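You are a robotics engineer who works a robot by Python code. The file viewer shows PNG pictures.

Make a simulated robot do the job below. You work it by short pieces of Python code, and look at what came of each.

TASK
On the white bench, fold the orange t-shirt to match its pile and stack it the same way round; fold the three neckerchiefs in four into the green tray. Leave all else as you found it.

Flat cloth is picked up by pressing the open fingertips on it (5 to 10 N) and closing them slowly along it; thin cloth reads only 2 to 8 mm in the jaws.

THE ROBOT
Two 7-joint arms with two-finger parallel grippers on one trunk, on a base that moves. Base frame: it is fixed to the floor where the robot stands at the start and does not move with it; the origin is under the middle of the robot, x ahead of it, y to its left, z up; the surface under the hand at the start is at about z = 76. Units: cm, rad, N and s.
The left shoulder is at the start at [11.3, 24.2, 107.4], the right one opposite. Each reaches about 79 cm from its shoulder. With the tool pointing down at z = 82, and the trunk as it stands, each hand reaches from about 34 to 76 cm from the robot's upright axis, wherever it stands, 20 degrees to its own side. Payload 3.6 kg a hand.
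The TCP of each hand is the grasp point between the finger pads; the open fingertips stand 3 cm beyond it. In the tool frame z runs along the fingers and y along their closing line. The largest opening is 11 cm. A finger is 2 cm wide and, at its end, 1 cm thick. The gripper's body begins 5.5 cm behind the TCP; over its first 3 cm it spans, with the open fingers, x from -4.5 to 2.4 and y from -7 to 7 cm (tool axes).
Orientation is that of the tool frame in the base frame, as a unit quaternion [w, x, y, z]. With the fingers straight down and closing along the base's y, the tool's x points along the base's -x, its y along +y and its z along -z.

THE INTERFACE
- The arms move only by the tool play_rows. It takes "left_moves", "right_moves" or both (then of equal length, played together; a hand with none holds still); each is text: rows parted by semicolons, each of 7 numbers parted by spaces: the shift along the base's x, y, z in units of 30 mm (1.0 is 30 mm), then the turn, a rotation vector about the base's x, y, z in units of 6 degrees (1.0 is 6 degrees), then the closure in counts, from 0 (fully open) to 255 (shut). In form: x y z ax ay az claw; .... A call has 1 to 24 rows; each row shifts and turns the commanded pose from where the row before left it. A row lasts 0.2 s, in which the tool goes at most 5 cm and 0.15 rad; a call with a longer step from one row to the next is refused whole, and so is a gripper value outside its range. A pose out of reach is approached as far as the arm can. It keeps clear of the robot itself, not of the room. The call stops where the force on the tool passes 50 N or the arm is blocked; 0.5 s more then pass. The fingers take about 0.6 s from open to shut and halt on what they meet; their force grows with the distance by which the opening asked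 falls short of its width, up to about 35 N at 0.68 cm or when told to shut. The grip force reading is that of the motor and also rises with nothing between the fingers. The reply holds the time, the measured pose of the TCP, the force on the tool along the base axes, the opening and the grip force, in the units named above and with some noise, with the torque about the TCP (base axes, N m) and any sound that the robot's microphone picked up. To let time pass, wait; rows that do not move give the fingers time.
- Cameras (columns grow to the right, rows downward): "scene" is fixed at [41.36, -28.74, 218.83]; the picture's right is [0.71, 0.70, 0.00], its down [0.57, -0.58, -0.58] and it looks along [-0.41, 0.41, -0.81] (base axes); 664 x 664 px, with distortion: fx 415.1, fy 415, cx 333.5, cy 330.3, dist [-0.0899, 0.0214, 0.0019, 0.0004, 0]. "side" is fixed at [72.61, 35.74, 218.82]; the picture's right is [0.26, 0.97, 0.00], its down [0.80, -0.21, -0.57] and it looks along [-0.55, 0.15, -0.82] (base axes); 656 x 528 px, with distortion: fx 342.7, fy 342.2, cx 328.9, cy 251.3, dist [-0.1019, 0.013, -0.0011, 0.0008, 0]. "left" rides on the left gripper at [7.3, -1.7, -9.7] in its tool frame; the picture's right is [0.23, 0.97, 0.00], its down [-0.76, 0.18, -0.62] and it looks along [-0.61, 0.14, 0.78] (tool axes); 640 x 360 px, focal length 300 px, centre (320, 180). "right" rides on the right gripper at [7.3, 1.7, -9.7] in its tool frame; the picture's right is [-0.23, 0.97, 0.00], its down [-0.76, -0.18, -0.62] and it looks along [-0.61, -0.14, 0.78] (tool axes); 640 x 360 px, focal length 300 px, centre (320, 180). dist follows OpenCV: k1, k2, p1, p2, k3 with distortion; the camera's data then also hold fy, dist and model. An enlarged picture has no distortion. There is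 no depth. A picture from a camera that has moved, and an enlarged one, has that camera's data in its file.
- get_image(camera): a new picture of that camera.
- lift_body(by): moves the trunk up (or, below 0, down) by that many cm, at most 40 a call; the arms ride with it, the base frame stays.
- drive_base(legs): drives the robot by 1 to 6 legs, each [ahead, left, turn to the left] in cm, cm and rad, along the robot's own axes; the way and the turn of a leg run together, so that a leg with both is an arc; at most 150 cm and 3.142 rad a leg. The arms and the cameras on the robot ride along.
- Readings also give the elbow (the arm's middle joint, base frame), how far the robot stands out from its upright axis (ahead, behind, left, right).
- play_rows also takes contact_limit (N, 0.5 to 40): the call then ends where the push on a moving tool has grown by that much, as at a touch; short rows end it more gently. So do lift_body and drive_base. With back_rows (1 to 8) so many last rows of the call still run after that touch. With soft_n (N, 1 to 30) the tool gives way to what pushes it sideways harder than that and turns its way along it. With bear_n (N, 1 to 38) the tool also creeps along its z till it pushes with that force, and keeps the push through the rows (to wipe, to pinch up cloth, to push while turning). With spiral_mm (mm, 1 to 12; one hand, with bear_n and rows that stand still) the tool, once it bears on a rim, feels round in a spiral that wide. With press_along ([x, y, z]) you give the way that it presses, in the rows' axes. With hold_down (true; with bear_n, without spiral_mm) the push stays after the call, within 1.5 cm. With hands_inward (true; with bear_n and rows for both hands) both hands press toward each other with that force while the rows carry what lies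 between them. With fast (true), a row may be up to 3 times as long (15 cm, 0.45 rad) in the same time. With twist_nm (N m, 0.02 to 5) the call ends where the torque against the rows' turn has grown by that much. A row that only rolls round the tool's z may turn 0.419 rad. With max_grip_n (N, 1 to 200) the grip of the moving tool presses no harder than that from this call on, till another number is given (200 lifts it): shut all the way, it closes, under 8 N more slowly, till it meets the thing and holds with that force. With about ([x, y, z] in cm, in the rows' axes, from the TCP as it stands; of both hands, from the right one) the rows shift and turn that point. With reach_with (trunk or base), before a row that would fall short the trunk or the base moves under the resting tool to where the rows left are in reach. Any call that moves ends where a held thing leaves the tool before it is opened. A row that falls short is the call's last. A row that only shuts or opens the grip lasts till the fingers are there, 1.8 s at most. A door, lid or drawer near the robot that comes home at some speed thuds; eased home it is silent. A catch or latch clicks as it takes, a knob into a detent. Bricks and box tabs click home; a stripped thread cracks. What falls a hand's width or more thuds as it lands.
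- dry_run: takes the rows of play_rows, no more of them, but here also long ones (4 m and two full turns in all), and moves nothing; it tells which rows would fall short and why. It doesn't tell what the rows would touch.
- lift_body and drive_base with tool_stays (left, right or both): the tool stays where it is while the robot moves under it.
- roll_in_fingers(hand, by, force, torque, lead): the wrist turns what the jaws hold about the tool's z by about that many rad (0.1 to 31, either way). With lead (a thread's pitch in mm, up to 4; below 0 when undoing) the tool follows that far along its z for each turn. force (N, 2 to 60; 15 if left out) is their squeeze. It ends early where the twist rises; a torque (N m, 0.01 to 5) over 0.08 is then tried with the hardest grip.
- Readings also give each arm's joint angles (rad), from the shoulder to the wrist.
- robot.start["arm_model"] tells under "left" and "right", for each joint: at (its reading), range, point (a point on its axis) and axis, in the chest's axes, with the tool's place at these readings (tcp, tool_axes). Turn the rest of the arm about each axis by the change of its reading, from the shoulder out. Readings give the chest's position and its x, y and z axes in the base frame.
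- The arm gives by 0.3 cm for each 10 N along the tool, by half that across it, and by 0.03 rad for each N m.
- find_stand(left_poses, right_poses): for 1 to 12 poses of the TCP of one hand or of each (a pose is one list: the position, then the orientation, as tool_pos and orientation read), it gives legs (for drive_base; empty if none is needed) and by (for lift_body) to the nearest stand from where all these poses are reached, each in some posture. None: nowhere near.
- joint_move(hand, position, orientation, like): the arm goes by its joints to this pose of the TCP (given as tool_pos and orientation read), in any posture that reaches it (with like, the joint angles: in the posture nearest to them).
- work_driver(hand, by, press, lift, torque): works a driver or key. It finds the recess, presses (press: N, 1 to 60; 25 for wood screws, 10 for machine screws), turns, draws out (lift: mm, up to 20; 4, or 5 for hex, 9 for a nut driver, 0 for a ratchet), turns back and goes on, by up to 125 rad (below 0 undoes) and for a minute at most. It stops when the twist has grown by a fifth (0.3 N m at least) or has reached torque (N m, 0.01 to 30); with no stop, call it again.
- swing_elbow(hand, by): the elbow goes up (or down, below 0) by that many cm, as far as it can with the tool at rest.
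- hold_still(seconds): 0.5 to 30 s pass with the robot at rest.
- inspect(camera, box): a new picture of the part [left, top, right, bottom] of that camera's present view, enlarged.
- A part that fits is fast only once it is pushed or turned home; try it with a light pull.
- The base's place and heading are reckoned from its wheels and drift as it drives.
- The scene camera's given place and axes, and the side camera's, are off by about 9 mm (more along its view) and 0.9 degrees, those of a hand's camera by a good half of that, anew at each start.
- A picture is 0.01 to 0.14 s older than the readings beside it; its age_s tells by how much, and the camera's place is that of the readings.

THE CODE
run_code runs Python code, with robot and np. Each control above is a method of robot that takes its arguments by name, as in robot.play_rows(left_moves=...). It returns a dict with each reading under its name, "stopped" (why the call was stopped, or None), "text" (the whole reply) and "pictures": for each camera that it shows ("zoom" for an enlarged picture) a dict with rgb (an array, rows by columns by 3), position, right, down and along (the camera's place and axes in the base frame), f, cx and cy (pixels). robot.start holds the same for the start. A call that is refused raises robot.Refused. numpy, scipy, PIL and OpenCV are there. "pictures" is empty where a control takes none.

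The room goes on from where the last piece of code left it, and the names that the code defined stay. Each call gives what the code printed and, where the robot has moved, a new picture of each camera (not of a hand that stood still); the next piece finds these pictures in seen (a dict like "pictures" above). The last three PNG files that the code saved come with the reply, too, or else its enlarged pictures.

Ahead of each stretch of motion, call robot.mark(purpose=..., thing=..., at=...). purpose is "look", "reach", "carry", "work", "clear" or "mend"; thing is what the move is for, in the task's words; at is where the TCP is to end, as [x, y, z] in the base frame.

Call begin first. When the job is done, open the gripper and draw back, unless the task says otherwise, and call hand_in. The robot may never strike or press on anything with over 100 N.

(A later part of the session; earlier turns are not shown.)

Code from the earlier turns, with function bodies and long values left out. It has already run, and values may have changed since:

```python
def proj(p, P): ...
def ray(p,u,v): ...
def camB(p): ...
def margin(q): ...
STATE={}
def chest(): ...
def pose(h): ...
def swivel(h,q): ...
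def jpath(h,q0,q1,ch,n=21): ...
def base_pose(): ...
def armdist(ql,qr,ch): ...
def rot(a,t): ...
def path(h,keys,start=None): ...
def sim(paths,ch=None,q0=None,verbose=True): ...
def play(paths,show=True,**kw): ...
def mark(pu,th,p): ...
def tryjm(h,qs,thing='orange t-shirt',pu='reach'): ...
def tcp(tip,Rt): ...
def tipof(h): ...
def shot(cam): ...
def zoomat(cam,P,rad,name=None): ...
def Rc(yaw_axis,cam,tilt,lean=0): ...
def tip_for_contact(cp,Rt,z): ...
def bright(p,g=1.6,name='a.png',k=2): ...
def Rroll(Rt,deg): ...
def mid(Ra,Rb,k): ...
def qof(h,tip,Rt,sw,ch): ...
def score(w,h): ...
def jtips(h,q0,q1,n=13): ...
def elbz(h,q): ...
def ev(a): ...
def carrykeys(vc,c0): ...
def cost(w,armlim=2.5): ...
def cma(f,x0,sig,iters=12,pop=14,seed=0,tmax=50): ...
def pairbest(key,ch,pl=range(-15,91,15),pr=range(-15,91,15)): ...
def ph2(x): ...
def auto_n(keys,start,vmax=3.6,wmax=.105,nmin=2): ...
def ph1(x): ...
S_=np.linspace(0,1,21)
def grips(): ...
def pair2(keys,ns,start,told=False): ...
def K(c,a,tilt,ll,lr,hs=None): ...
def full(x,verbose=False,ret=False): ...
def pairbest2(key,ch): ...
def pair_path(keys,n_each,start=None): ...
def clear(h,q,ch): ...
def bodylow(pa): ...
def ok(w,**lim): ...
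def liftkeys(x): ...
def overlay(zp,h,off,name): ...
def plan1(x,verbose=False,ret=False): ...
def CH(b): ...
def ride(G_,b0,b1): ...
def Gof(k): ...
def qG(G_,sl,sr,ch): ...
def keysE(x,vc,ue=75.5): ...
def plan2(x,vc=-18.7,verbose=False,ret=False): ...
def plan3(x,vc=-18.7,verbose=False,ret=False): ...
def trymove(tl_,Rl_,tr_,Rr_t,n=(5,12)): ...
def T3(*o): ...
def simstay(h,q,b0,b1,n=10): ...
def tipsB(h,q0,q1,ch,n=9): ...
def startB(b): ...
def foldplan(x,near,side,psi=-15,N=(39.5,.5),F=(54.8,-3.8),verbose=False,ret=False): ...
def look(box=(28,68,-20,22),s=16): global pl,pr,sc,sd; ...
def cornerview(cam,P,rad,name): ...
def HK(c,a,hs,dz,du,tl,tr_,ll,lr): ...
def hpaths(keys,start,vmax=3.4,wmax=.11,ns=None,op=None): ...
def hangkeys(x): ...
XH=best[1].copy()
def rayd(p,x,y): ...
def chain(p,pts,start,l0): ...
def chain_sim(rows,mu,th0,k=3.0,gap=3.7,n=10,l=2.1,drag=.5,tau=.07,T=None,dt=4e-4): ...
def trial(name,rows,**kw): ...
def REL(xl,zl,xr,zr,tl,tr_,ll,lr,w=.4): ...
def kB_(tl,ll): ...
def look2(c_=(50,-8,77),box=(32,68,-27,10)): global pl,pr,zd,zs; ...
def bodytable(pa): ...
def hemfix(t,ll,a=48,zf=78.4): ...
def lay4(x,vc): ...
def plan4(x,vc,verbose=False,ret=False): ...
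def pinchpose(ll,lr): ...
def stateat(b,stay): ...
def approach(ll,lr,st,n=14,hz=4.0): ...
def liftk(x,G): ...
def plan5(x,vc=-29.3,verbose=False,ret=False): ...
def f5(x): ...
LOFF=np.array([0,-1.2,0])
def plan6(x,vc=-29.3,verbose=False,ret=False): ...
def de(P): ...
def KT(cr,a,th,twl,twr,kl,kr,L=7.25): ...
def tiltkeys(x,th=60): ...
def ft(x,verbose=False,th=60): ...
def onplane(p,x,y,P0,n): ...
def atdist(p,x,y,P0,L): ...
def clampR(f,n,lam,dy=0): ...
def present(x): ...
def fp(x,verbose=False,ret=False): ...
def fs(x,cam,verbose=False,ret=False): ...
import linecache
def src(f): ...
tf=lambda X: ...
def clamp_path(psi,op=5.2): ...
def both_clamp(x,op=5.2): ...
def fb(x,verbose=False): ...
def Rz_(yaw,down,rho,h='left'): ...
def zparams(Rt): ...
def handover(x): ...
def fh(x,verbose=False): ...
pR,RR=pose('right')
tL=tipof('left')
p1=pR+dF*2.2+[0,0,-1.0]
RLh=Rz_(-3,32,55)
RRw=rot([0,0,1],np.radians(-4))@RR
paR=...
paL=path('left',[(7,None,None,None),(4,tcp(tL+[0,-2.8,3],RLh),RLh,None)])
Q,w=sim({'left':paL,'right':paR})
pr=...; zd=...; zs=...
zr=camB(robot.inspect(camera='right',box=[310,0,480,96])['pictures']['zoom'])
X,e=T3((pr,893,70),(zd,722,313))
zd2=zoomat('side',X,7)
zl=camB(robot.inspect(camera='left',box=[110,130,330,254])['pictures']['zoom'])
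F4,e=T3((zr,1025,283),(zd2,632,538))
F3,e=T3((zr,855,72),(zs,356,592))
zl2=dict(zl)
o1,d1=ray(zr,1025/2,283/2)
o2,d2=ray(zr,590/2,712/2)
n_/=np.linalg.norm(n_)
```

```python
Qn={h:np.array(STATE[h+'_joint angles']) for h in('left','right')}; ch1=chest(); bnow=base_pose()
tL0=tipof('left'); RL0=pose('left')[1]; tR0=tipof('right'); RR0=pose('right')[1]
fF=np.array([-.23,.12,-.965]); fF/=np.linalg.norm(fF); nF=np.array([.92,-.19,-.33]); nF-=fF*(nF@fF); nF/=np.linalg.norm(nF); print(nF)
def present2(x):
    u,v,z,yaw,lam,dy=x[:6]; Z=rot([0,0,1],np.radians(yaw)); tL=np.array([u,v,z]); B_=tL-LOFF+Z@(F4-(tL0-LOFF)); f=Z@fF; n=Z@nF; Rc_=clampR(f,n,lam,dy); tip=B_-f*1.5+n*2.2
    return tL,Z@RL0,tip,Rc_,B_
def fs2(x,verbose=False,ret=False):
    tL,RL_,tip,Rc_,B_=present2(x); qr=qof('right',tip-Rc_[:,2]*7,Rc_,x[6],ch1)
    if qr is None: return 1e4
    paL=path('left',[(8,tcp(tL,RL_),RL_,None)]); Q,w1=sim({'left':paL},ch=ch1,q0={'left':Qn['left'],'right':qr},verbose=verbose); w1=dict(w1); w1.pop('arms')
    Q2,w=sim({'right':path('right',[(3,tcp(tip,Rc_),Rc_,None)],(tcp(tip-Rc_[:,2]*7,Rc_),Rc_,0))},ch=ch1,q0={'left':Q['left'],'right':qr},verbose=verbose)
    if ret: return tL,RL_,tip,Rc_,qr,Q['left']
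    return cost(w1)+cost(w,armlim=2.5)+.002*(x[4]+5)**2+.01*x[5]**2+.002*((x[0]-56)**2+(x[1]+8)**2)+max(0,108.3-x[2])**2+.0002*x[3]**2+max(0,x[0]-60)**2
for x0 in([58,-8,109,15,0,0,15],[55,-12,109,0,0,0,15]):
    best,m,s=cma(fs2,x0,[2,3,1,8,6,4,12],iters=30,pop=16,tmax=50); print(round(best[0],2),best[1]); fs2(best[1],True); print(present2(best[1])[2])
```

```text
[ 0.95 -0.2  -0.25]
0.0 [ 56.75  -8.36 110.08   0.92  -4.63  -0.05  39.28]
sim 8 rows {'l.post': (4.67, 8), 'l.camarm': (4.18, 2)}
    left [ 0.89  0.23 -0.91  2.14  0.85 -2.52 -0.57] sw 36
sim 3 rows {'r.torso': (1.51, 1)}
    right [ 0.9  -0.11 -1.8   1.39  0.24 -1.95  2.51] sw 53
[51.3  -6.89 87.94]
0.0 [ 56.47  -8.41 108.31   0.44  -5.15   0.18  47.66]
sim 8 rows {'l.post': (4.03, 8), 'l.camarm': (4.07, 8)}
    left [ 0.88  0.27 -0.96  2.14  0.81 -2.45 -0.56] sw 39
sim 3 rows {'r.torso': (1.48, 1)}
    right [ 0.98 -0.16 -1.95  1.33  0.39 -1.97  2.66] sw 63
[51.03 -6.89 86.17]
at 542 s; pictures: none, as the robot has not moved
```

```python
for x in([*tL0,0,-5,0,45],[*tL0,0,-12,0,45],[*tL0,0,-10,0,55],[57.5,-9,109.2,8,-8,0,35],[58,-9,109.2,15,-8,0,25]):
    print(np.round(x,1),round(fs2(x,True),2)); tL,RL_,tip,Rc_,qr,ql=fs2(x,ret=True); print('   ',qr,jpath('right',Qn['right'],qr,ch1),round(min(armdist(ql,Qn['right']+(qr-Qn['right'])*s,ch1) for s in S_),1)); print(jtips('right',Qn['right'],qr,7).round(1).tolist())
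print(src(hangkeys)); print(XH); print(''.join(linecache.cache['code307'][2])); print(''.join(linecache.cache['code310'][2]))
```

```text
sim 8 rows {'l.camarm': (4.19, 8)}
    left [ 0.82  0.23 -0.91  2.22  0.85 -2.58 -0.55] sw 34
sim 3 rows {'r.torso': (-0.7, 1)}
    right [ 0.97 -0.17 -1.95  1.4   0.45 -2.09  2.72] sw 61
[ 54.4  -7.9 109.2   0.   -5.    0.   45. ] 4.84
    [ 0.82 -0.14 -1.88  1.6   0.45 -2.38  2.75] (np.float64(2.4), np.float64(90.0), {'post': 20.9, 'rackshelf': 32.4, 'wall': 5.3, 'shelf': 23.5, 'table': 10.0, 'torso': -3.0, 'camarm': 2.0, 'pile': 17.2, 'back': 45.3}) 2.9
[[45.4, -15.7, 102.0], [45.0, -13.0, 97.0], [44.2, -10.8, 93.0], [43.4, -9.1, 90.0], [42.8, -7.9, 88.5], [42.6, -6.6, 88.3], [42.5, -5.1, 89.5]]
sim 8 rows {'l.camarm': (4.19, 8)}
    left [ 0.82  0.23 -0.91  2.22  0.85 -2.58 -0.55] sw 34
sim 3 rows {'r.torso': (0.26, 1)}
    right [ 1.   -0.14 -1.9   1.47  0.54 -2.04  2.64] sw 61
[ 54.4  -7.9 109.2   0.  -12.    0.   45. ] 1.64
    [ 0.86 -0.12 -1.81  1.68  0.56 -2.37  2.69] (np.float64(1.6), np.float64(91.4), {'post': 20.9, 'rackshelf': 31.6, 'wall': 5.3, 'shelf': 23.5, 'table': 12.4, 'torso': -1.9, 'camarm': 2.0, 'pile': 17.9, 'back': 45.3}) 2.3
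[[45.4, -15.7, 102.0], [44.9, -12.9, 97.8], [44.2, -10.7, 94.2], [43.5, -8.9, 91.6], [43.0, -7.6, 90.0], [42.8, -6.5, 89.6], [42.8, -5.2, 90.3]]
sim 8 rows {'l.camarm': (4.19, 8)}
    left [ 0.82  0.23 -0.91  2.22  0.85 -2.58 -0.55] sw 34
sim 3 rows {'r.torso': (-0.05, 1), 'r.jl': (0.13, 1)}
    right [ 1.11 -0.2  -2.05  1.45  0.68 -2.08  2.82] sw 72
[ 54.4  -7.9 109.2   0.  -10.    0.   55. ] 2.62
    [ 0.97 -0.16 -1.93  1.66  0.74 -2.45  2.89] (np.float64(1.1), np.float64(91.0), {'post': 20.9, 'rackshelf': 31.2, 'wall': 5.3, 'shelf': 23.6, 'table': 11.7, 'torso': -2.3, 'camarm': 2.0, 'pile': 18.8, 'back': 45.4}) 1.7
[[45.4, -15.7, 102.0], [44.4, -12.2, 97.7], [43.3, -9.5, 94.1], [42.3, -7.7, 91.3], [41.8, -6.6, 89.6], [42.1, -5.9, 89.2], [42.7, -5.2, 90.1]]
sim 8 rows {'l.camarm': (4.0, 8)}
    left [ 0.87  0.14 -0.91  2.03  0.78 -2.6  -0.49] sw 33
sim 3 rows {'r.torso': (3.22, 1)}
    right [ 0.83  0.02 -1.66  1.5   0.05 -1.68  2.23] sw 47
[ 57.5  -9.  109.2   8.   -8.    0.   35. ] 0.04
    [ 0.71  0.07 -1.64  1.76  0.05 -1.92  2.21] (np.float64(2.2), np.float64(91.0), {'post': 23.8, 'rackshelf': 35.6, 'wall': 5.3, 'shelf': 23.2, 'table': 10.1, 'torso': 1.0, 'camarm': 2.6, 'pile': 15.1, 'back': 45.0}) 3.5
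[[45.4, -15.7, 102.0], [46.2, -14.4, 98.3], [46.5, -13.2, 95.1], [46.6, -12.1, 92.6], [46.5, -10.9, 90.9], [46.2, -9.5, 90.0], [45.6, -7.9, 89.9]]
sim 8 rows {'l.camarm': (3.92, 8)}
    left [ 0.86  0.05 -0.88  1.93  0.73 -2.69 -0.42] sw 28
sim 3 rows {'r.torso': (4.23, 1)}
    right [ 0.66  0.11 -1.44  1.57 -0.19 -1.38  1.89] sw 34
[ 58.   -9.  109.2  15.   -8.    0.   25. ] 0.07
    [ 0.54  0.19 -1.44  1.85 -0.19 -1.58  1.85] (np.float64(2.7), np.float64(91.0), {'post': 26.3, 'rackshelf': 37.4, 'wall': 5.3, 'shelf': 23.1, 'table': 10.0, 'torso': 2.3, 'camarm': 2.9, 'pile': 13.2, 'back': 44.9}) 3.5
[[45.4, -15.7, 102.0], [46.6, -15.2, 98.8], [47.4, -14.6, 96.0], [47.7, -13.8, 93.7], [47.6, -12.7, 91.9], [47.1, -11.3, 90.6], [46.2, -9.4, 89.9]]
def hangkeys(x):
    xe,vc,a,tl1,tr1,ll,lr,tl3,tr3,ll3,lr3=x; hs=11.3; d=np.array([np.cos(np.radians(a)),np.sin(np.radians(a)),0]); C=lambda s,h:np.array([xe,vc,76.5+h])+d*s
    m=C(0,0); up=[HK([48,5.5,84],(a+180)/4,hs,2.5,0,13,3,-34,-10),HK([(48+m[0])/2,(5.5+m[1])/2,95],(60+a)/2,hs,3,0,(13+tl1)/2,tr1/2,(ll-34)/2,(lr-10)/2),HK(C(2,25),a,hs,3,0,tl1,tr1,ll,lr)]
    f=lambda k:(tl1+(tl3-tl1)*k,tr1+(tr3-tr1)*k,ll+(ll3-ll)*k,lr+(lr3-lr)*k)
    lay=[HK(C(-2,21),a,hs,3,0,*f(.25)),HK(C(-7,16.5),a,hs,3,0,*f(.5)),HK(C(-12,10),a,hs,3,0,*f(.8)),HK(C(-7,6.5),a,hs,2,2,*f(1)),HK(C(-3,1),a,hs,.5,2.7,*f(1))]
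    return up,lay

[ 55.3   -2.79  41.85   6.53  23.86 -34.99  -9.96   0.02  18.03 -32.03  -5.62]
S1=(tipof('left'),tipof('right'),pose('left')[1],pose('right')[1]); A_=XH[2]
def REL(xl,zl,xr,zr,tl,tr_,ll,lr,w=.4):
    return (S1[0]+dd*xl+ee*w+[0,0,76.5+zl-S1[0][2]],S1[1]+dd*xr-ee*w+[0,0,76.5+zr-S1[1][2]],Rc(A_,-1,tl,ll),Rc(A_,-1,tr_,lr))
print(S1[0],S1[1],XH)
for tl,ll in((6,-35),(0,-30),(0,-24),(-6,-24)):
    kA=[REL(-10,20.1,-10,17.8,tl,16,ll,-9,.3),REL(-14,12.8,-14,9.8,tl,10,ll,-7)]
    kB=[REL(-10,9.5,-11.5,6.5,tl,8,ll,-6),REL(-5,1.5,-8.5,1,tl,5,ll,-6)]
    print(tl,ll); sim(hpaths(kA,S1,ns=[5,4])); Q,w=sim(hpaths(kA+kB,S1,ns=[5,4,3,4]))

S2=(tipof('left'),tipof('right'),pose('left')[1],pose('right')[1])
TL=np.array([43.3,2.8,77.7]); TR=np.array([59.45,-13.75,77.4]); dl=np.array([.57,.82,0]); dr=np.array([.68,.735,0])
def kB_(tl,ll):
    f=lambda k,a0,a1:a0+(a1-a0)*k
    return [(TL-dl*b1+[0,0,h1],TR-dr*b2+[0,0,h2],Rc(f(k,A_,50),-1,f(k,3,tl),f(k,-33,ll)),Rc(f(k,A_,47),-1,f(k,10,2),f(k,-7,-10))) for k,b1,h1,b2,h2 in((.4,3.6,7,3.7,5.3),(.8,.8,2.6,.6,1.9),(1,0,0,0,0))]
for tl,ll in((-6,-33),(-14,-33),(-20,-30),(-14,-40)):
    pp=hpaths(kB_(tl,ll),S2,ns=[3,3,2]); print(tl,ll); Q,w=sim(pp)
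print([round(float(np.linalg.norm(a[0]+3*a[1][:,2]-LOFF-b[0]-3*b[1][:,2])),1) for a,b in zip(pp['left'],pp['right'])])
at 542 s; pictures: none, as the robot has not moved
```

```python
DP=2.3; HF=11.2
def FK(c,a,tilt,ll,lr,roll=0,hs=HF,tr_=None):
    """tips (left told) for fold centre c, edge yaw a, rolled about the forward axis by roll (right end down)"""
    d=np.array([np.cos(np.radians(a)),np.sin(np.radians(a)),0]); M=rot(d,np.radians(roll)); e=M@np.array(ev(a)); c=np.array(c,float)
    Rl=M@Rc(a,1,tilt,ll); Rr=M@Rc(a,-1,tilt if tr_ is None else tr_,lr)
    return (c+e*hs+DP*Rl[:,2]+LOFF,c-e*hs+DP*Rr[:,2],Rl,Rr)
def layk(Cu,Cv,a,ll,lr,t0=58,t1=38):
    d=np.array([np.cos(np.radians(a)),np.sin(np.radians(a)),0]); F=np.array([Cu,Cv,76.5])-d*6.3; P=lambda s,h:F+d*s+[0,0,h]
    return [FK(P(15,16),a,t0,ll,lr),FK(P(10.5,11.5),a,t0-4,ll,lr),FK(P(5,6),a,t1+6,ll,lr),FK(P(1.5,3.3),a,t1+1,ll,lr),FK(P(0,2.9),a,t1,ll,lr)]
def whole(xA,y,verbose=False):
    tL,RL_,tip,Rc_,qr,ql=fs2(xA,ret=True); Q,_=sim({'right':path('right',[(3,tcp(tip,Rc_),Rc_,None)],(tcp(tip-Rc_[:,2]*7,Rc_),Rc_,0))},ch=ch1,q0={'left':ql,'right':qr},verbose=False)
    return (tL,tip,RL_,Rc_),Q
xA=[58,-9,109.2,15,-8,0,25]; SA,QA=whole(xA,None)
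def flay(y,verbose=False,ret=False):
    Cu,Cv,a,ll,lr,mu,mv,mz,ma,mt=y; ks=[FK([mu,mv,mz],ma,mt,ll,lr,roll=40)]+layk(Cu,Cv,a,ll,lr); pp=hpaths(ks,SA,vmax=5,wmax=.2); Q,w=sim(pp,ch=ch1,q0=QA,verbose=verbose)
    if ret: return ks,pp,Q,w
    w=dict(w); w['l.table']=w['r.table']=(9,0)
    return cost(w)+.01*(ll**2+lr**2)+.002*((Cu-51)**2+(Cv+4)**2)+.003*(mt-68)**2+.01*(mz-97)**2
for a in(10,25,35,45):
    y=[52,-3,a,-5,5,54,-6,97,a/2+3,68]; print(a,round(flay(y,True),2))
```

```text
sim 18 rows {'l.post': (3.92, 10), 'l.table': (4.25, 18), 'l.camarm': (1.26, 8), 'l.jl': (0.14, 1), 'l.turn': (-0.03, 10), 'r.wall': (4.42, 6), 'r.table': (4.24, 18), 'r.pile': (-0.71, 6), 'r.turn': (-0.03, 10)}
    left [ 0.3   0.73 -1.1   2.03  0.31 -1.6   0.48] sw 51
    right [ 1.45  0.07 -2.38  1.59  0.52 -0.94  0.74] sw 111
10 19.78
sim 18 rows {'l.table': (4.25, 18), 'l.torso': (4.68, 18), 'l.camarm': (0.12, 8), 'l.jl': (0.1, 3), 'l.turn': (-0.04, 7), 'r.wall': (4.21, 6), 'r.table': (4.24, 18), 'r.pile': (-1.73, 6), 'r.jl': (-0.09, 18), 'r.turn': (-0.05, 1)}
    left [ 0.17  0.49 -0.97  1.99  0.28 -1.91  0.66] sw 23
    right [ 1.6  -0.07 -2.66  1.46  0.13 -0.51  0.96] sw 137
25 59.03
sim 19 rows {'l.table': (4.25, 19), 'l.torso': (2.12, 19), 'l.camarm': (-0.6, 10), 'l.jl': (0.05, 4), 'l.turn': (-0.05, 8), 'r.wall': (4.11, 6), 'r.table': (4.24, 19), 'r.pile': (-2.18, 7), 'r.jl': (-0.15, 19), 'r.turn': (-0.05, 8)}
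    left [ 0.11  0.31 -0.89  1.92  0.23 -2.06  0.76] sw 7
    right [ 1.6  -0.09 -2.72  1.31 -0.39 -0.29  1.26] sw 144
35 84.98
sim 20 rows {'l.table': (4.25, 20), 'l.torso': (-1.34, 20), 'l.camarm': (-1.23, 11), 'l.jl': (0.01, 5), 'l.turn': (-0.01, 12), 'r.wall': (4.28, 6), 'r.table': (4.24, 20), 'r.torso': (4.34, 12), 'r.pile': (-2.2, 7), 'r.jl': (-0.11, 18), 'r.turn': (-0.03, 7)}
    left [ 0.07  0.13 -0.82  1.83  0.15 -2.17  0.86] sw -5
    right [ 1.53 -0.05 -2.62  1.12 -1.89 -0.13  2.43] sw 139
45 93.82
at 542 s; pictures: none, as the robot has not moved
```

```python
def pinchpose2(C,aP_,ll,lr,off=3.7):
    d=np.array(ev(aP_)); C=np.array([C[0],C[1],0.]); Rl=Rc(aP_,1,0,ll); Rr=Rc(aP_,-1,0,lr)
    return tip_for_contact((C+d*off+LOFF)[:2],Rl,76.5),tip_for_contact((C-d*off)[:2],Rr,76.5),Rl,Rr
def posecost(S,b,sl,sr,verbose=False,armlim=1.9):
    ch=CH(b); ql=qof('left',S[0],S[2],sl,ch); qr=qof('right',S[1],S[3],sr,ch)
    if ql is None or qr is None: return 1e3,None
    w={}
    for h,q in(('left',ql),('right',qr)):
        for k,v in clear(h,q,ch).items(): w[h[0]+'.'+k]=(round(float(v),1),0)
        w[h[0]+'.jl']=(round(float(margin(q)),2),0); w[h[0]+'.q4']=(round(q[3]-.2,2),0); w[h[0]+'.table']=(9,0)
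    w['arms']=(round(float(armdist(ql,qr,ch)),1),0)
    if verbose: print('   ',{k:v[0] for k,v in w.items() if v[0]<(4.5 if k[2:] not in('jl','q4') else .3)},ql,qr)
    return cost(w,armlim=armlim),{'left':ql,'right':qr}
for Cv,a in((-5,45),(0,45),(0,35),(-5,35),(-5,25)):
    def fpn(x,vb=False): return posecost(pinchpose2((51,Cv),a-90,x[5],x[6]),(x[0],x[1],x[2]/100),x[3],x[4],vb)[0]+max(0,x[0]-9)**2+.003*max(0,x[4]-15)**2+.002*(x[5]-5)**2+.001*(x[2]+18)**2
    bp,_,_=cma(fpn,[3,Cv-2,-20,20,15,9,36],[2,4,8,8,8,5,4],iters=25,pop=14,tmax=12); print('pinch',Cv,a,round(bp[0],2),bp[1]); fpn(bp[1],True)
    def fl2(x,vb=False):
        ks=layk(51,Cv,a,x[5],x[6]); b=(x[0],x[1],x[2]/100); c1,_=posecost(ks[0],b,x[3],x[4],vb); c2,_=posecost(ks[-1],b,x[3]-5,x[4]+5,vb)
        return c1+c2+max(0,x[0]-9)**2+max(0,-15-x[1])**2+.01*(x[5]**2+x[6]**2)+.001*((x[0]-3)**2+(x[1]+8)**2+(x[2]+19)**2/4)
    bl,_,_=cma(fl2,[1,-10,0,30,30,-5,0],[3,3,10,10,10,5,4],iters=25,pop=14,tmax=12); print('lay  ',Cv,a,round(bl[0],2),bl[1]); fl2(bl[1],True)
```

```text
pinch -5 45 0.0 [  7.75  -6.37 -18.19  10.85   8.41   5.08  35.4 ]
    {'l.torso': 3.1, 'r.torso': 2.8, 'arms': 2.6} [ 0.45  0.05 -0.53  1.47  0.89 -2.16 -0.9 ] [ 0.3   0.1  -0.85  1.63  0.65 -1.26  0.22]
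lay   -5 45 8.29 [ -8.14 -13.76  11.96  15.73  -0.4  -10.3  -15.02]
    {'l.torso': 3.7, 'l.camarm': 3.3, 'r.torso': 3.3, 'r.jl': 0.18} [ 0.55  0.06 -0.65  1.52 -0.1  -1.62  0.12] [ 0.96 -0.22 -0.24  0.62  0.26 -0.55 -1.67]
    {'l.torso': 1.6, 'l.camarm': 2.9, 'r.torso': 2.6, 'r.pile': 1.0} [ 0.41  0.02 -0.89  1.45  0.13 -1.71  0.46] [ 0.55 -0.03 -0.31  1.11  0.34 -0.99 -1.58]
pinch 0 45 0.0 [  0.99   1.57 -18.13  13.27  14.19   5.01  36.26]
    {'l.torso': 3.3, 'r.torso': 2.9, 'arms': 2.8} [ 0.7  -0.04 -0.54  1.05  0.8  -1.94 -1.07] [ 0.45  0.07 -0.75  1.41  0.78 -1.19  0.04]
lay   0 45 3.71 [ -4.53 -15.01  13.89   6.1   29.04  -7.74 -12.5 ]
    {'l.torso': 2.6, 'l.camarm': 3.8, 'r.torso': 4.0, 'r.jl': 0.27} [ 0.38  0.04 -0.42  1.69 -0.2  -1.52 -0.13] [ 1.   -0.13 -0.81  0.72  0.31 -0.6  -1.1 ]
    {'l.torso': 1.5, 'l.camarm': 3.0, 'r.pile': 2.1} [ 0.21  0.06 -0.68  1.65  0.02 -1.68  0.24] [ 0.68  0.16 -0.9   1.18  0.46 -1.   -1.01]
pinch 0 35 0.0 [  0.88   5.77 -18.    21.53  12.43   4.93  38.65]
    {'l.torso': 3.3, 'r.torso': 3.6, 'arms': 3.5} [ 0.85 -0.11 -0.72  0.82  0.87 -1.77 -1.21] [ 0.35  0.12 -0.68  1.52  0.65 -1.14  0.17]
lay   0 35 2.42 [ -0.93 -14.79  -4.64   1.46  51.17  -2.38 -12.16]
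    {'l.torso': 2.2, 'r.torso': 2.7, 'r.jl': 0.18} [ 0.16  0.03 -0.14  1.94 -0.21 -1.45 -0.39] [ 1.1  -0.22 -1.31  0.74  0.26 -0.72 -0.48]
    {'l.torso': 1.3, 'l.camarm': 3.3, 'r.pile': 2.2} [-0.07  0.12 -0.43  1.92 -0.04 -1.64  0.03] [ 0.92  0.09 -1.5   1.21  0.51 -1.1  -0.39]
pinch -5 35 0.0 [  7.53  -8.09 -18.1   33.38   9.74   4.87  36.2 ]
    {'r.torso': 2.3, 'arms': 3.0} [ 0.6   0.27 -0.82  1.47  1.12 -2.02 -0.94] [ 0.34  0.09 -0.99  1.61  0.46 -1.24  0.58]
lay   -5 35 7.13 [ -6.39 -14.2    7.     7.35  19.47  -4.49 -16.65]
    {'l.torso': 2.6, 'l.camarm': 4.0, 'r.torso': 3.4, 'r.jl': 0.26} [ 0.46  0.02 -0.46  1.58 -0.19 -1.49 -0.16] [ 0.92 -0.14 -0.66  0.8   0.02 -0.73 -0.91]
    {'l.torso': 1.6, 'l.camarm': 3.1, 'r.pile': 1.1} [ 0.26  0.04 -0.68  1.59  0.04 -1.66  0.15] [ 0.58  0.11 -0.77  1.23  0.26 -1.12 -0.89]
pinch -5 25 0.0 [  5.03  -1.75 -18.07  20.29  12.89   4.98  33.  ]
    {'l.torso': 3.6, 'r.torso': 3.5, 'arms': 2.5} [ 0.68  0.   -0.73  1.16  0.92 -1.94 -1.24] [ 0.35  0.13 -0.9   1.63  0.49 -1.34  0.7 ]
lay   -5 25 3.39 [ -7.28  -5.4    2.94  84.82  13.7   -0.35 -15.18]
    {'l.camarm': 3.4, 'r.torso': 4.1} [ 1.3   0.25 -1.76  1.37  0.76 -1.72  0.83] [ 0.78 -0.04 -0.49  1.04  0.04 -0.84 -0.98]
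    {'l.camarm': 4.0, 'r.pile': 2.1} [ 1.15  0.14 -1.92  1.43  0.95 -1.69  1.04] [ 0.44  0.15 -0.56  1.38  0.23 -1.17 -0.94]
at 542 s; pictures: none, as the robot has not moved
```

```python
def FK(c,a,tilt,ll,lr,roll=0,hs=HF,tr_=None,cam=-1):
    d=np.array([np.cos(np.radians(a)),np.sin(np.radians(a)),0]); M=rot(d,np.radians(roll)); e=M@np.array(ev(a)); c=np.array(c,float)
    Rl=M@Rc(a,1,tilt,ll); Rr=M@Rc(a,cam,tilt if tr_ is None else tr_,lr)
    return (c+e*hs+DP*Rl[:,2]+LOFF,c-e*hs+DP*Rr[:,2],Rl,Rr)
def layk(Cu,Cv,a,ll,lr,t0=58,t1=38,cam=-1):
    d=np.array([np.cos(np.radians(a)),np.sin(np.radians(a)),0]); F=np.array([Cu,Cv,76.5])-d*6.3; P=lambda s,h:F+d*s+[0,0,h]
    return [FK(P(14,16),a,t0,ll,lr,cam=cam),FK(P(10,11.5),a,t0-4,ll,lr,cam=cam),FK(P(5,6),a,t1+6,ll,lr,cam=cam),FK(P(1.5,3.3),a,t1+1,ll,lr,cam=cam),FK(P(0,2.9),a,t1,ll,lr,cam=cam)]
def fall(x,cam,a,verbose=False,ret=False):
    tL,RL_,tip,Rc_,B_=present2(np.r_[x[:5],0])
    if cam>0: Rc_=Rroll(Rc_,180)
    qr=qof('right',tip-Rc_[:,2]*6,Rc_,x[5],ch1)
    if qr is None: return 1e4
    Q,w1=sim({'left':path('left',[(2,tcp(tL,RL_),RL_,None)]),'right':path('right',[(2,tcp(tip,Rc_),Rc_,None)],(tcp(tip-Rc_[:,2]*6,Rc_),Rc_,0))},ch=ch1,q0={'left':Qn['left'],'right':qr},verbose=verbose)
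    Cu,Cv,ll,lr,mu,mv,mz,ma,mt,mll=x[6:]; lk=layk(Cu,Cv,a,ll,lr,cam=cam); ks=[FK([mu,mv,mz],ma,mt,mll,lr,roll=40,cam=cam),lk[0],lk[2],lk[4]]
    pp=hpaths(ks,(tL,tip,RL_,Rc_),vmax=6,wmax=.25); Q2,w=sim(pp,ch=ch1,q0=Q,verbose=verbose)
    if ret: return tL,RL_,tip,Rc_,qr,ks
    w=dict(w); w['l.table']=w['r.table']=(9,0)
    return cost(w1)+cost(w)+.01*(ll**2+lr**2)+.002*mll**2+.004*(Cu-51)**2+.001*(Cv+3)**2+.002*(mt-68)**2+.01*(mz-98)**2+.002*(x[4]+5)**2+max(0,108.3-x[2])**2+max(0,x[0]-60)**2+.0005*max(0,swivel('right',Q2['right'])-70)**2
RES={}
for cam in(1,-1):
    best,m,s=cma(lambda x:fall(x,cam,12),[58,-8,109,10,-8,15, 51,0,-6,0,56,-3,98,8,68,-8],[1.5,2,.7,5,4,10, 1.5,3,4,4,2,3,1.5,6,5,5],iters=30,pop=16,tmax=80); RES[cam]=best; print('cam',cam,round(best[0],2),best[1]); fall(best[1],cam,12,True)
```

```text
cam 1 1.01 [ 57.    -9.01 108.65  10.94 -10.78  12.33  54.05  -1.77  -0.85  -1.26  56.16   2.78  98.35  -1.28  66.85 -12.27]
sim 2 rows {'l.camarm': (3.94, 2), 'r.torso': (1.77, 1)}
    left [ 0.84  0.1  -0.91  2.01  0.76 -2.65 -0.44] sw 30
    right [ 0.52  0.04 -1.29  1.56 -0.25 -1.4  -1.38] sw 20
sim 14 rows {'l.post': (3.24, 6), 'l.table': (4.27, 14), 'l.camarm': (3.07, 14), 'l.jl': (0.14, 4), 'l.step': (-0.98, 1), 'l.turn': (-0.04, 6), 'r.table': (4.27, 14), 'r.torso': (2.38, 1), 'r.jl': (0.14, 10), 'r.step': (-0.64, 11), 'r.turn': (-0.06, 1)}
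    left [ 0.14  0.59 -0.82  1.98  0.28 -1.66  0.29] sw 37
    right [ 1.23  0.13 -2.03  1.47  0.64 -1.1  -2.8 ] sw 87
cam -1 1.08 [ 56.49  -9.58 108.31   8.58  -7.08  15.81  51.29  -2.03  -1.78  -2.55  55.03   3.11  96.44  -4.78  70.85  -3.59]
sim 2 rows {'l.camarm': (3.93, 2), 'r.torso': (1.96, 1)}
    left [ 0.84  0.12 -0.93  2.03  0.76 -2.62 -0.46] sw 31
    right [ 0.56  0.04 -1.39  1.52 -0.29 -1.48  1.95] sw 24
sim 13 rows {'l.post': (3.22, 2), 'l.table': (4.27, 13), 'l.camarm': (2.75, 7), 'l.step': (-2.61, 1), 'l.turn': (-0.05, 8), 'r.table': (4.26, 13), 'r.torso': (2.24, 1), 'r.camarm': (4.86, 13), 'r.pile': (3.27, 12), 'r.step': (-0.64, 10), 'r.turn': (-0.1, 1)}
    left [ 0.18  0.66 -0.97  2.04  0.28 -1.7   0.44] sw 40
    right [ 1.2   0.16 -2.04  1.57  0.62 -1.23  0.42] sw 84
at 542 s; pictures: none, as the robot has not moved
```

```python
xA=np.array([57.2,-9.6,108.7,11,-8,0]); tL,RL_,tip,Rc_,B_=present2(xA); pre=tip-Rc_[:,2]*7; print(tip,pre,zparams(Rc_))
Rm=mid(RR0,Rc_,.5)
paL=path('left',[(8,tcp(tL,RL_),RL_,None),(7,None,None,None)]); paR=path('right',[(7,tcp([46,-14.5,94.5],Rm),Rm,4.2),(8,tcp(pre,Rc_),Rc_,5.)])
Q,w=sim({'left':paL,'right':paR}); sim({'right':path('right',[(3,tcp(tip,Rc_),Rc_,None)],paR[-1])},q0=Q)
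for sw in(12,18,24):
    qr=qof('right',pre,Rc_,sw,ch1); print(sw,qr,jpath('right',Qn['right'],qr,ch1),round(min(armdist(Q['left'],Qn['right']+(qr-Qn['right'])*s,ch1) for s in S_),1))
```

```text
[51.79 -9.09 86.56] [45.32 -9.04 89.24] [ -0.4  22.5 -85.8]
sim 15 rows {'l.camarm': (3.93, 15), 'r.torso': (-12.3, 15), 'r.camarm': (3.26, 1), 'r.jl': (0.13, 15)}
    left [ 0.85  0.08 -0.91  1.98  0.75 -2.64 -0.44] sw 30
    right [-0.22 -0.27 -0.71  1.8  -0.84 -0.77  0.95] sw -43
sim 3 rows {'r.torso': (-12.3, 1), 'r.jl': (0.07, 3)}
    right [-0.02 -0.33 -0.61  1.55 -0.85 -0.7   1.01] sw -36
12 [ 0.39  0.12 -1.32  1.81 -0.33 -1.55  1.77] (np.float64(3.6), np.float64(90.5), {'post': 25.6, 'rackshelf': 37.3, 'wall': 5.3, 'shelf': 23.0, 'table': 9.8, 'torso': -0.6, 'camarm': 2.9, 'pile': 13.0, 'back': 44.8}) 3.3
18 [ 0.46  0.13 -1.4   1.81 -0.25 -1.62  1.86] (np.float64(3.3), np.float64(90.5), {'post': 25.6, 'rackshelf': 37.3, 'wall': 5.3, 'shelf': 23.1, 'table': 9.8, 'torso': 0.8, 'camarm': 2.8, 'pile': 13.3, 'back': 44.9}) 3.2
24 [ 0.54  0.14 -1.48  1.81 -0.17 -1.7   1.96] (np.float64(3.0), np.float64(90.5), {'post': 25.6, 'rackshelf': 37.3, 'wall': 5.3, 'shelf': 23.1, 'table': 9.8, 'torso': 1.2, 'camarm': 2.8, 'pile': 13.6, 'back': 44.9}) 3.0
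at 542 s; pictures: none, as the robot has not moved
```

```python
xA=np.array([58,-9.6,108.7,11,-8,0]); tL,RL_,tip,Rc_,B_=present2(xA); pre=tip-Rc_[:,2]*6.5
paL=path('left',[(4,tcp(tL,RL_),RL_,None)]); paR=path('right',[(4,None,None,5.)]); Q,w=sim({'left':paL,'right':paR})
qr=qof('right',pre,Rc_,21,ch1); jp=jpath('right',Qn['right'],qr,ch1); da=min(armdist(Q['left'],Qn['right']+(qr-Qn['right'])*s,ch1) for s in S_); print(qr,jp,da,jtips('right',Qn['right'],qr,7).round(1).tolist())
if ok(w) and jp[2]['torso']>1.2 and da>2:
    mark('mend','yellow neckerchief',paL[-1][0]); r=play({'left':paL,'right':paR},show=False)
    r=tryjm('right',[qr],thing='yellow neckerchief',pu='mend')
    pr=shot('right'); bright(pr,1.5,'b.png',2); zd=zoomat('side',B_,9); bright(zd,1.15,'d.png',2); zs=zoomat('scene',B_,9); bright(zs,1.1,'s.png',2)
```

```text
sim 4 rows {'l.camarm': (3.89, 4), 'r.camarm': (3.05, 4), 'arms': (3.44, 4)}
    left [ 0.88  0.1  -0.92  1.96  0.75 -2.61 -0.45] sw 32
    right [ 0.61  0.37 -0.81  2.3   0.99 -1.74 -0.03] sw 32
[ 0.5   0.13 -1.41  1.77 -0.22 -1.61  1.88] (np.float64(3.1), np.float64(90.3), {'post': 25.3, 'rackshelf': 37.1, 'wall': 5.3, 'shelf': 22.8, 'table': 9.2, 'torso': 1.8, 'camarm': 2.8, 'pile': 12.9, 'back': 44.6}) 3.363959428421891 [[45.4, -15.7, 102.0], [46.8, -15.3, 98.5], [47.7, -14.7, 95.5], [48.1, -13.9, 92.9], [48.0, -12.8, 91.0], [47.5, -11.2, 89.7], [46.6, -9.1, 89.2]]
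l tcp [ 55.47 -10.   110.23] z [ 0.84  0.14 -0.52] y [ 0.42 -0.77  0.48] open 0.22 grip 28.1 F [ 0.96 -0.36  0.2 ] 
    q [ 0.87  0.09 -0.91  1.96  0.75 -2.62 -0.46] elb [ 36.  11. 104.] camarm 4.0
r tcp [43.84 -9.1  90.32] z [ 0.93 -0.01 -0.38] y [0.03 1.   0.07] open 5.0 grip 0.2 F [0.24 0.26 0.  ] 
    q [ 0.44  0.11 -1.35  1.77 -0.29 -1.56  1.8 ] elb [ 15. -35.  95.] torso 0.8
accepted [ 0.5   0.13 -1.41  1.77 -0.22 -1.61  1.88] 545.5
at 546 s; pictures: scene, right, left, side, b.png, d.png, s.png
```

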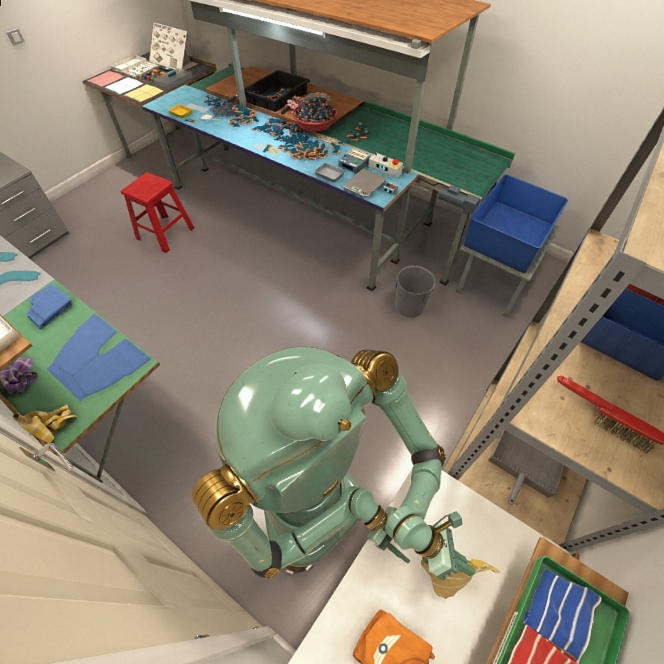

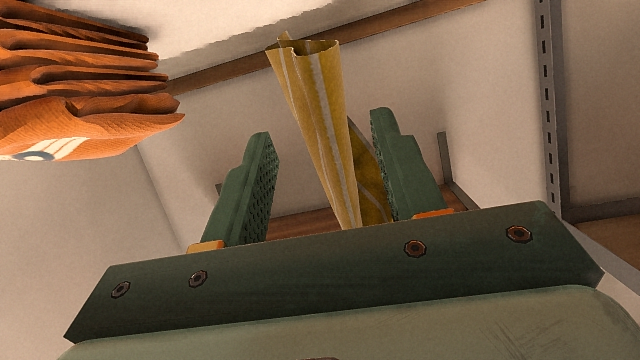

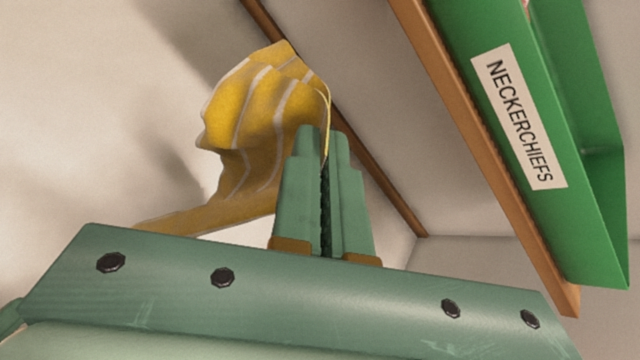

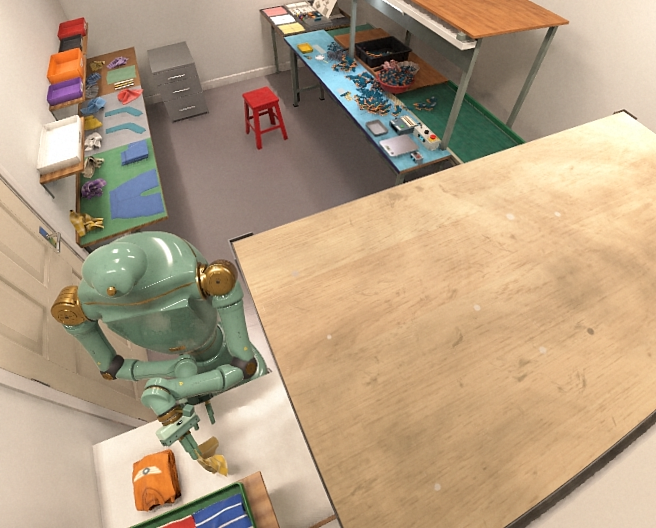

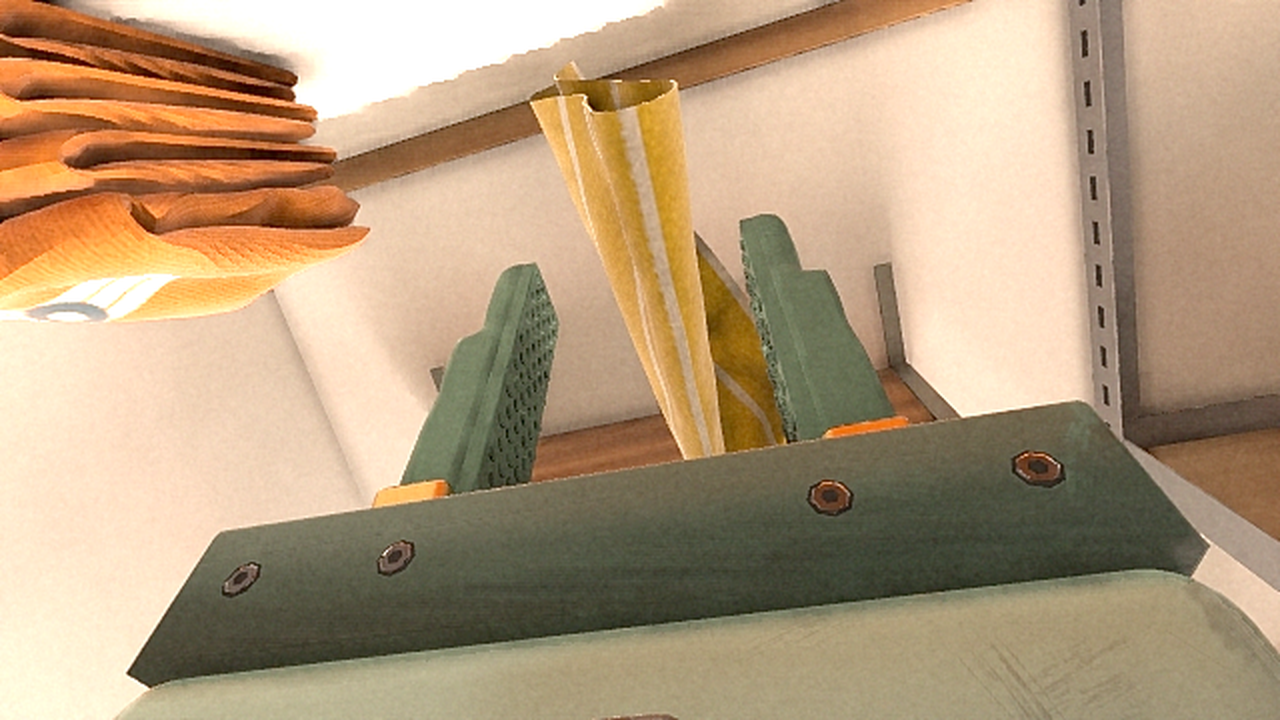

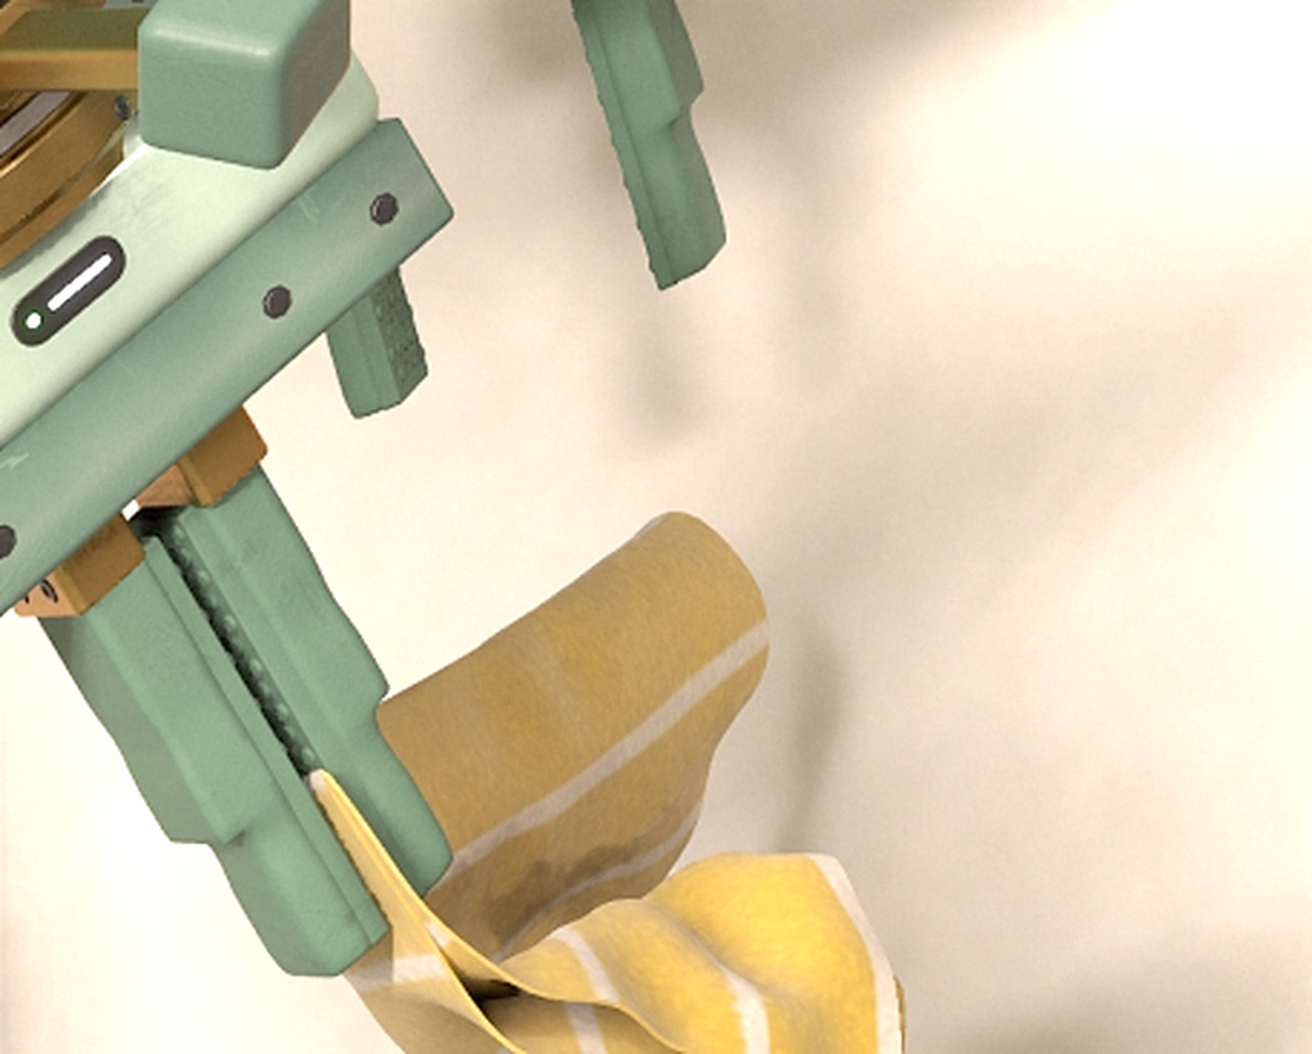

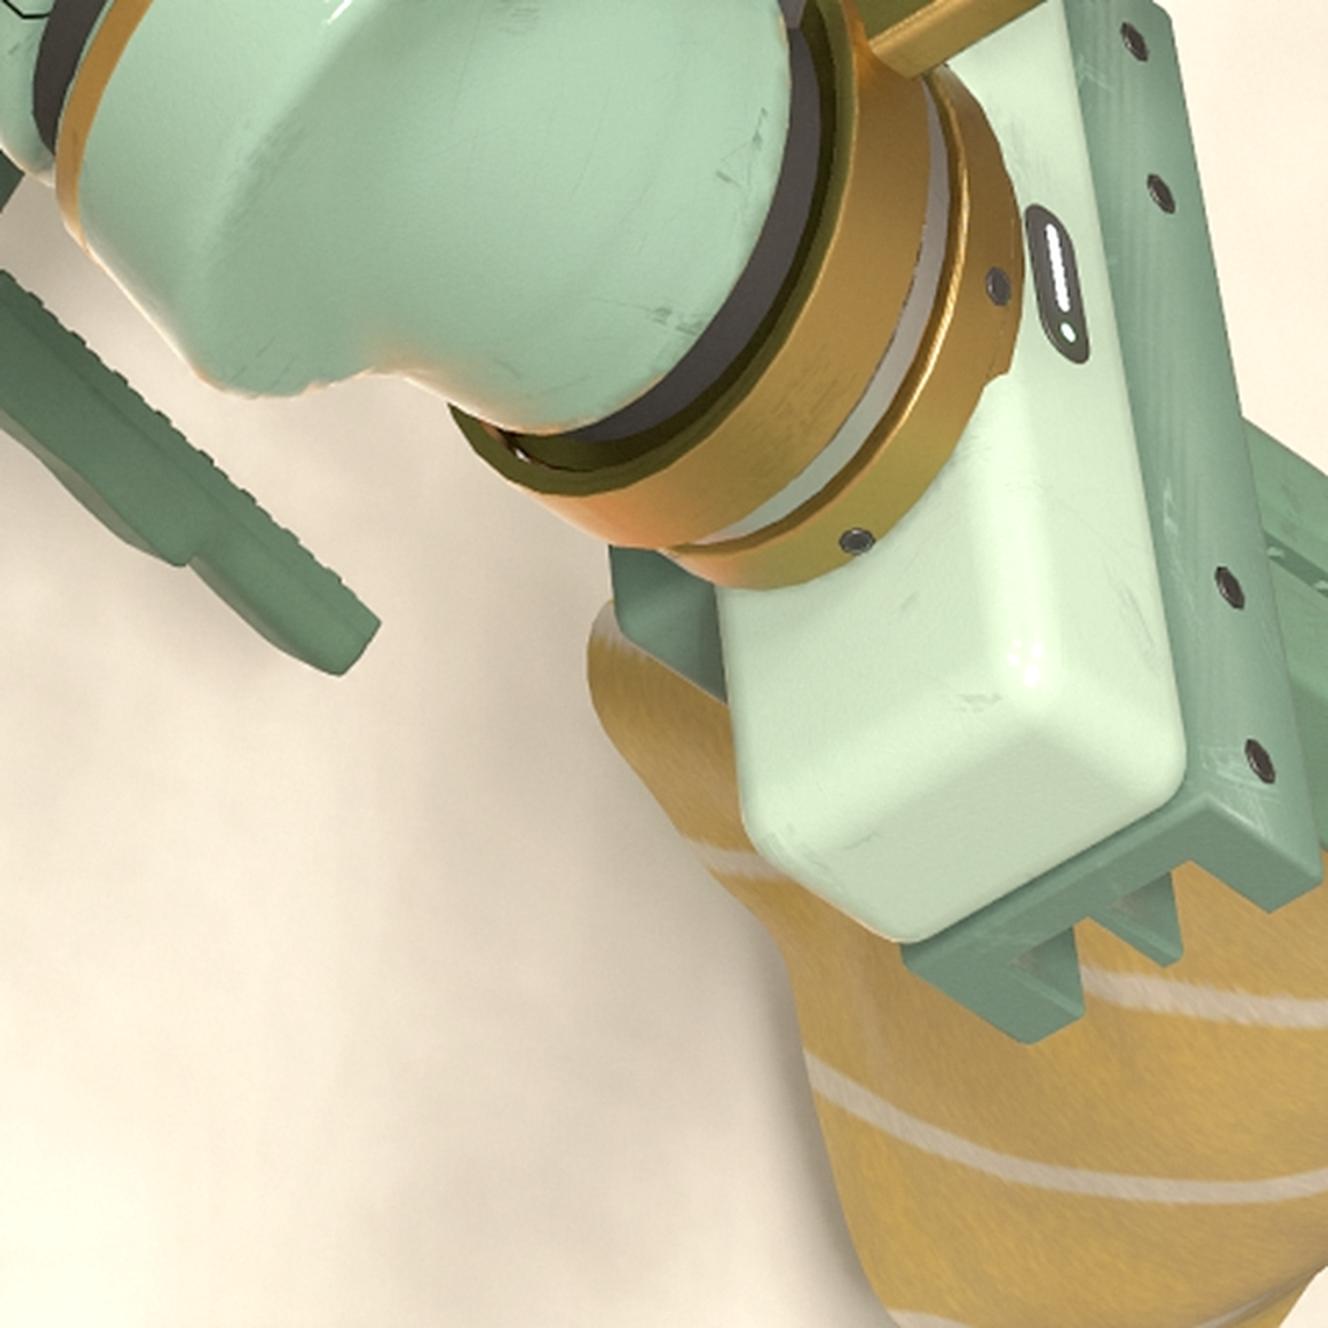

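```python
pR,RR=pose('right'); tR=tipof('right'); tfr=lambda X:np.round(RR.T@(np.array(X)-tR),2)
zr=camB(robot.inspect(camera='right',box=[245,20,365,88])['pictures']['zoom']); bright(zr,1.6,'b.png',2)
print('s4',[ (tfr(X),e) for X,e in (T3((pr,627,111),(zs,602,618)),T3((pr,627,111),(zd,655,520)),T3((pr,627,111),(zs,602,618),(zd,655,520)))])
print('s3',[(tfr(X),e) for X,e in (T3((pr,586,96),(zs,692,852)),)]); print('s5',[(tfr(X),e) for X,e in (T3((pr,677,83),(zd,767,633)),)])
o_=STATE['right_opening']/2
for nm,cam,P,px in(('scene -y finger',zs,[-1,-o_,0],(380,623)),('side +y finger',zd,[-1,o_,0],(663,290)),('side -y finger',zd,[-1,-o_,0],(400,400))):
    print(nm,np.round(np.array(proj(cam,tR+RR@np.array(P)))*2),px)
```

```text
s4 [(array([ 2.64, -0.03,  3.95]), [0.32, 0.32]), (array([2.45, 0.16, 4.37]), [0.09, 0.09]), (array([ 2.65, -0.02,  4.19]), [0.31, 0.4, 0.21])]
s3 [(array([ 2.59, -1.56,  6.89]), [0.46, 0.46])]
s5 [(array([2.16, 1.63, 7.16]), [0.08, 0.08])]
scene -y finger [437. 626.] (380, 623)
side +y finger [661. 303.] (663, 290)
side -y finger [412. 413.] (400, 400)
at 546 s; pictures: b.png
```

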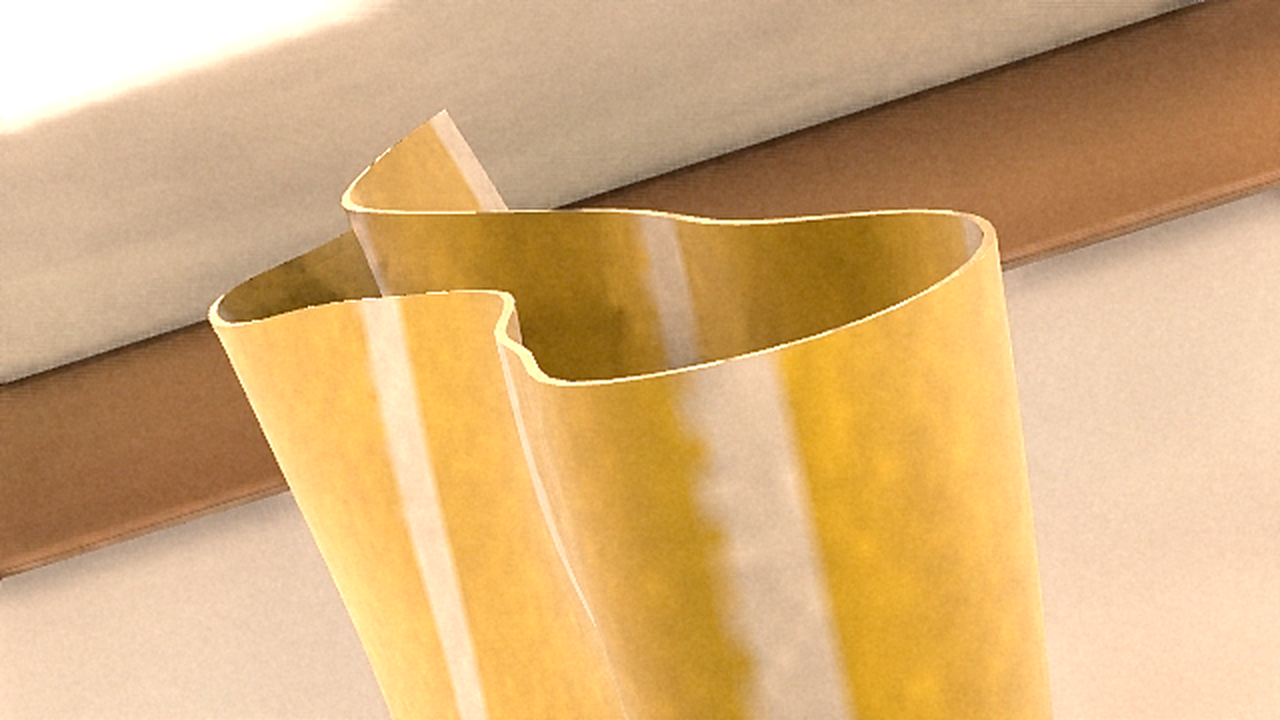

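```python
tp=tR+RR@np.array([.85,.1,6.6])
pa=path('right',[(2,tcp(tR+RR@np.array([.7,.1,3.6]),RR),RR,4.8),(2,tcp(tp,RR),RR,4.4),(4,None,None,1.3),(2,None,None,0),(3,None,None,0)]); Q,w=sim({'right':pa})
if ok(w):
    mark('mend','yellow neckerchief',pa[-1][0]); r=play({'right':pa})
    zr=camB(robot.inspect(camera='right',box=[190,20,440,160])['pictures']['zoom']); bright(zr,1.7,'b.png',2); zd=zoomat('side',tp,7); bright(zd,1.15,'d.png',2)
```

```text
sim 13 rows {'r.torso': (1.89, 1)}
    right [ 0.56  0.05 -1.35  1.5  -0.3  -1.37  1.86] sw 25
   left_mean force : [1.05, -0.24, 0.12]
   right_mean force : [-0.01, 0.12, 0.11]
   right joints allow a turn about the tool's z of : [1.396, -6.109]
l tcp [ 55.47 -10.01 110.23] z [ 0.84  0.14 -0.52] y [ 0.42 -0.77  0.48] open 0.22 grip 28.1 F [ 1.04 -0.47  0.1 ] 
    q [ 0.87  0.09 -0.91  1.96  0.75 -2.62 -0.46] elb [ 36.  11. 104.] camarm 4.0
r tcp [49.6  -9.02 87.06] z [ 0.92 -0.01 -0.38] y [0.03 1.   0.07] open 0.22 grip 35.1 F [0.03 0.2  0.  ] 
    q [ 0.56  0.05 -1.34  1.51 -0.29 -1.38  1.86] elb [ 18. -34.  97.] torso 2.6
at 550 s; pictures: scene, right, side, b.png, d.png
```

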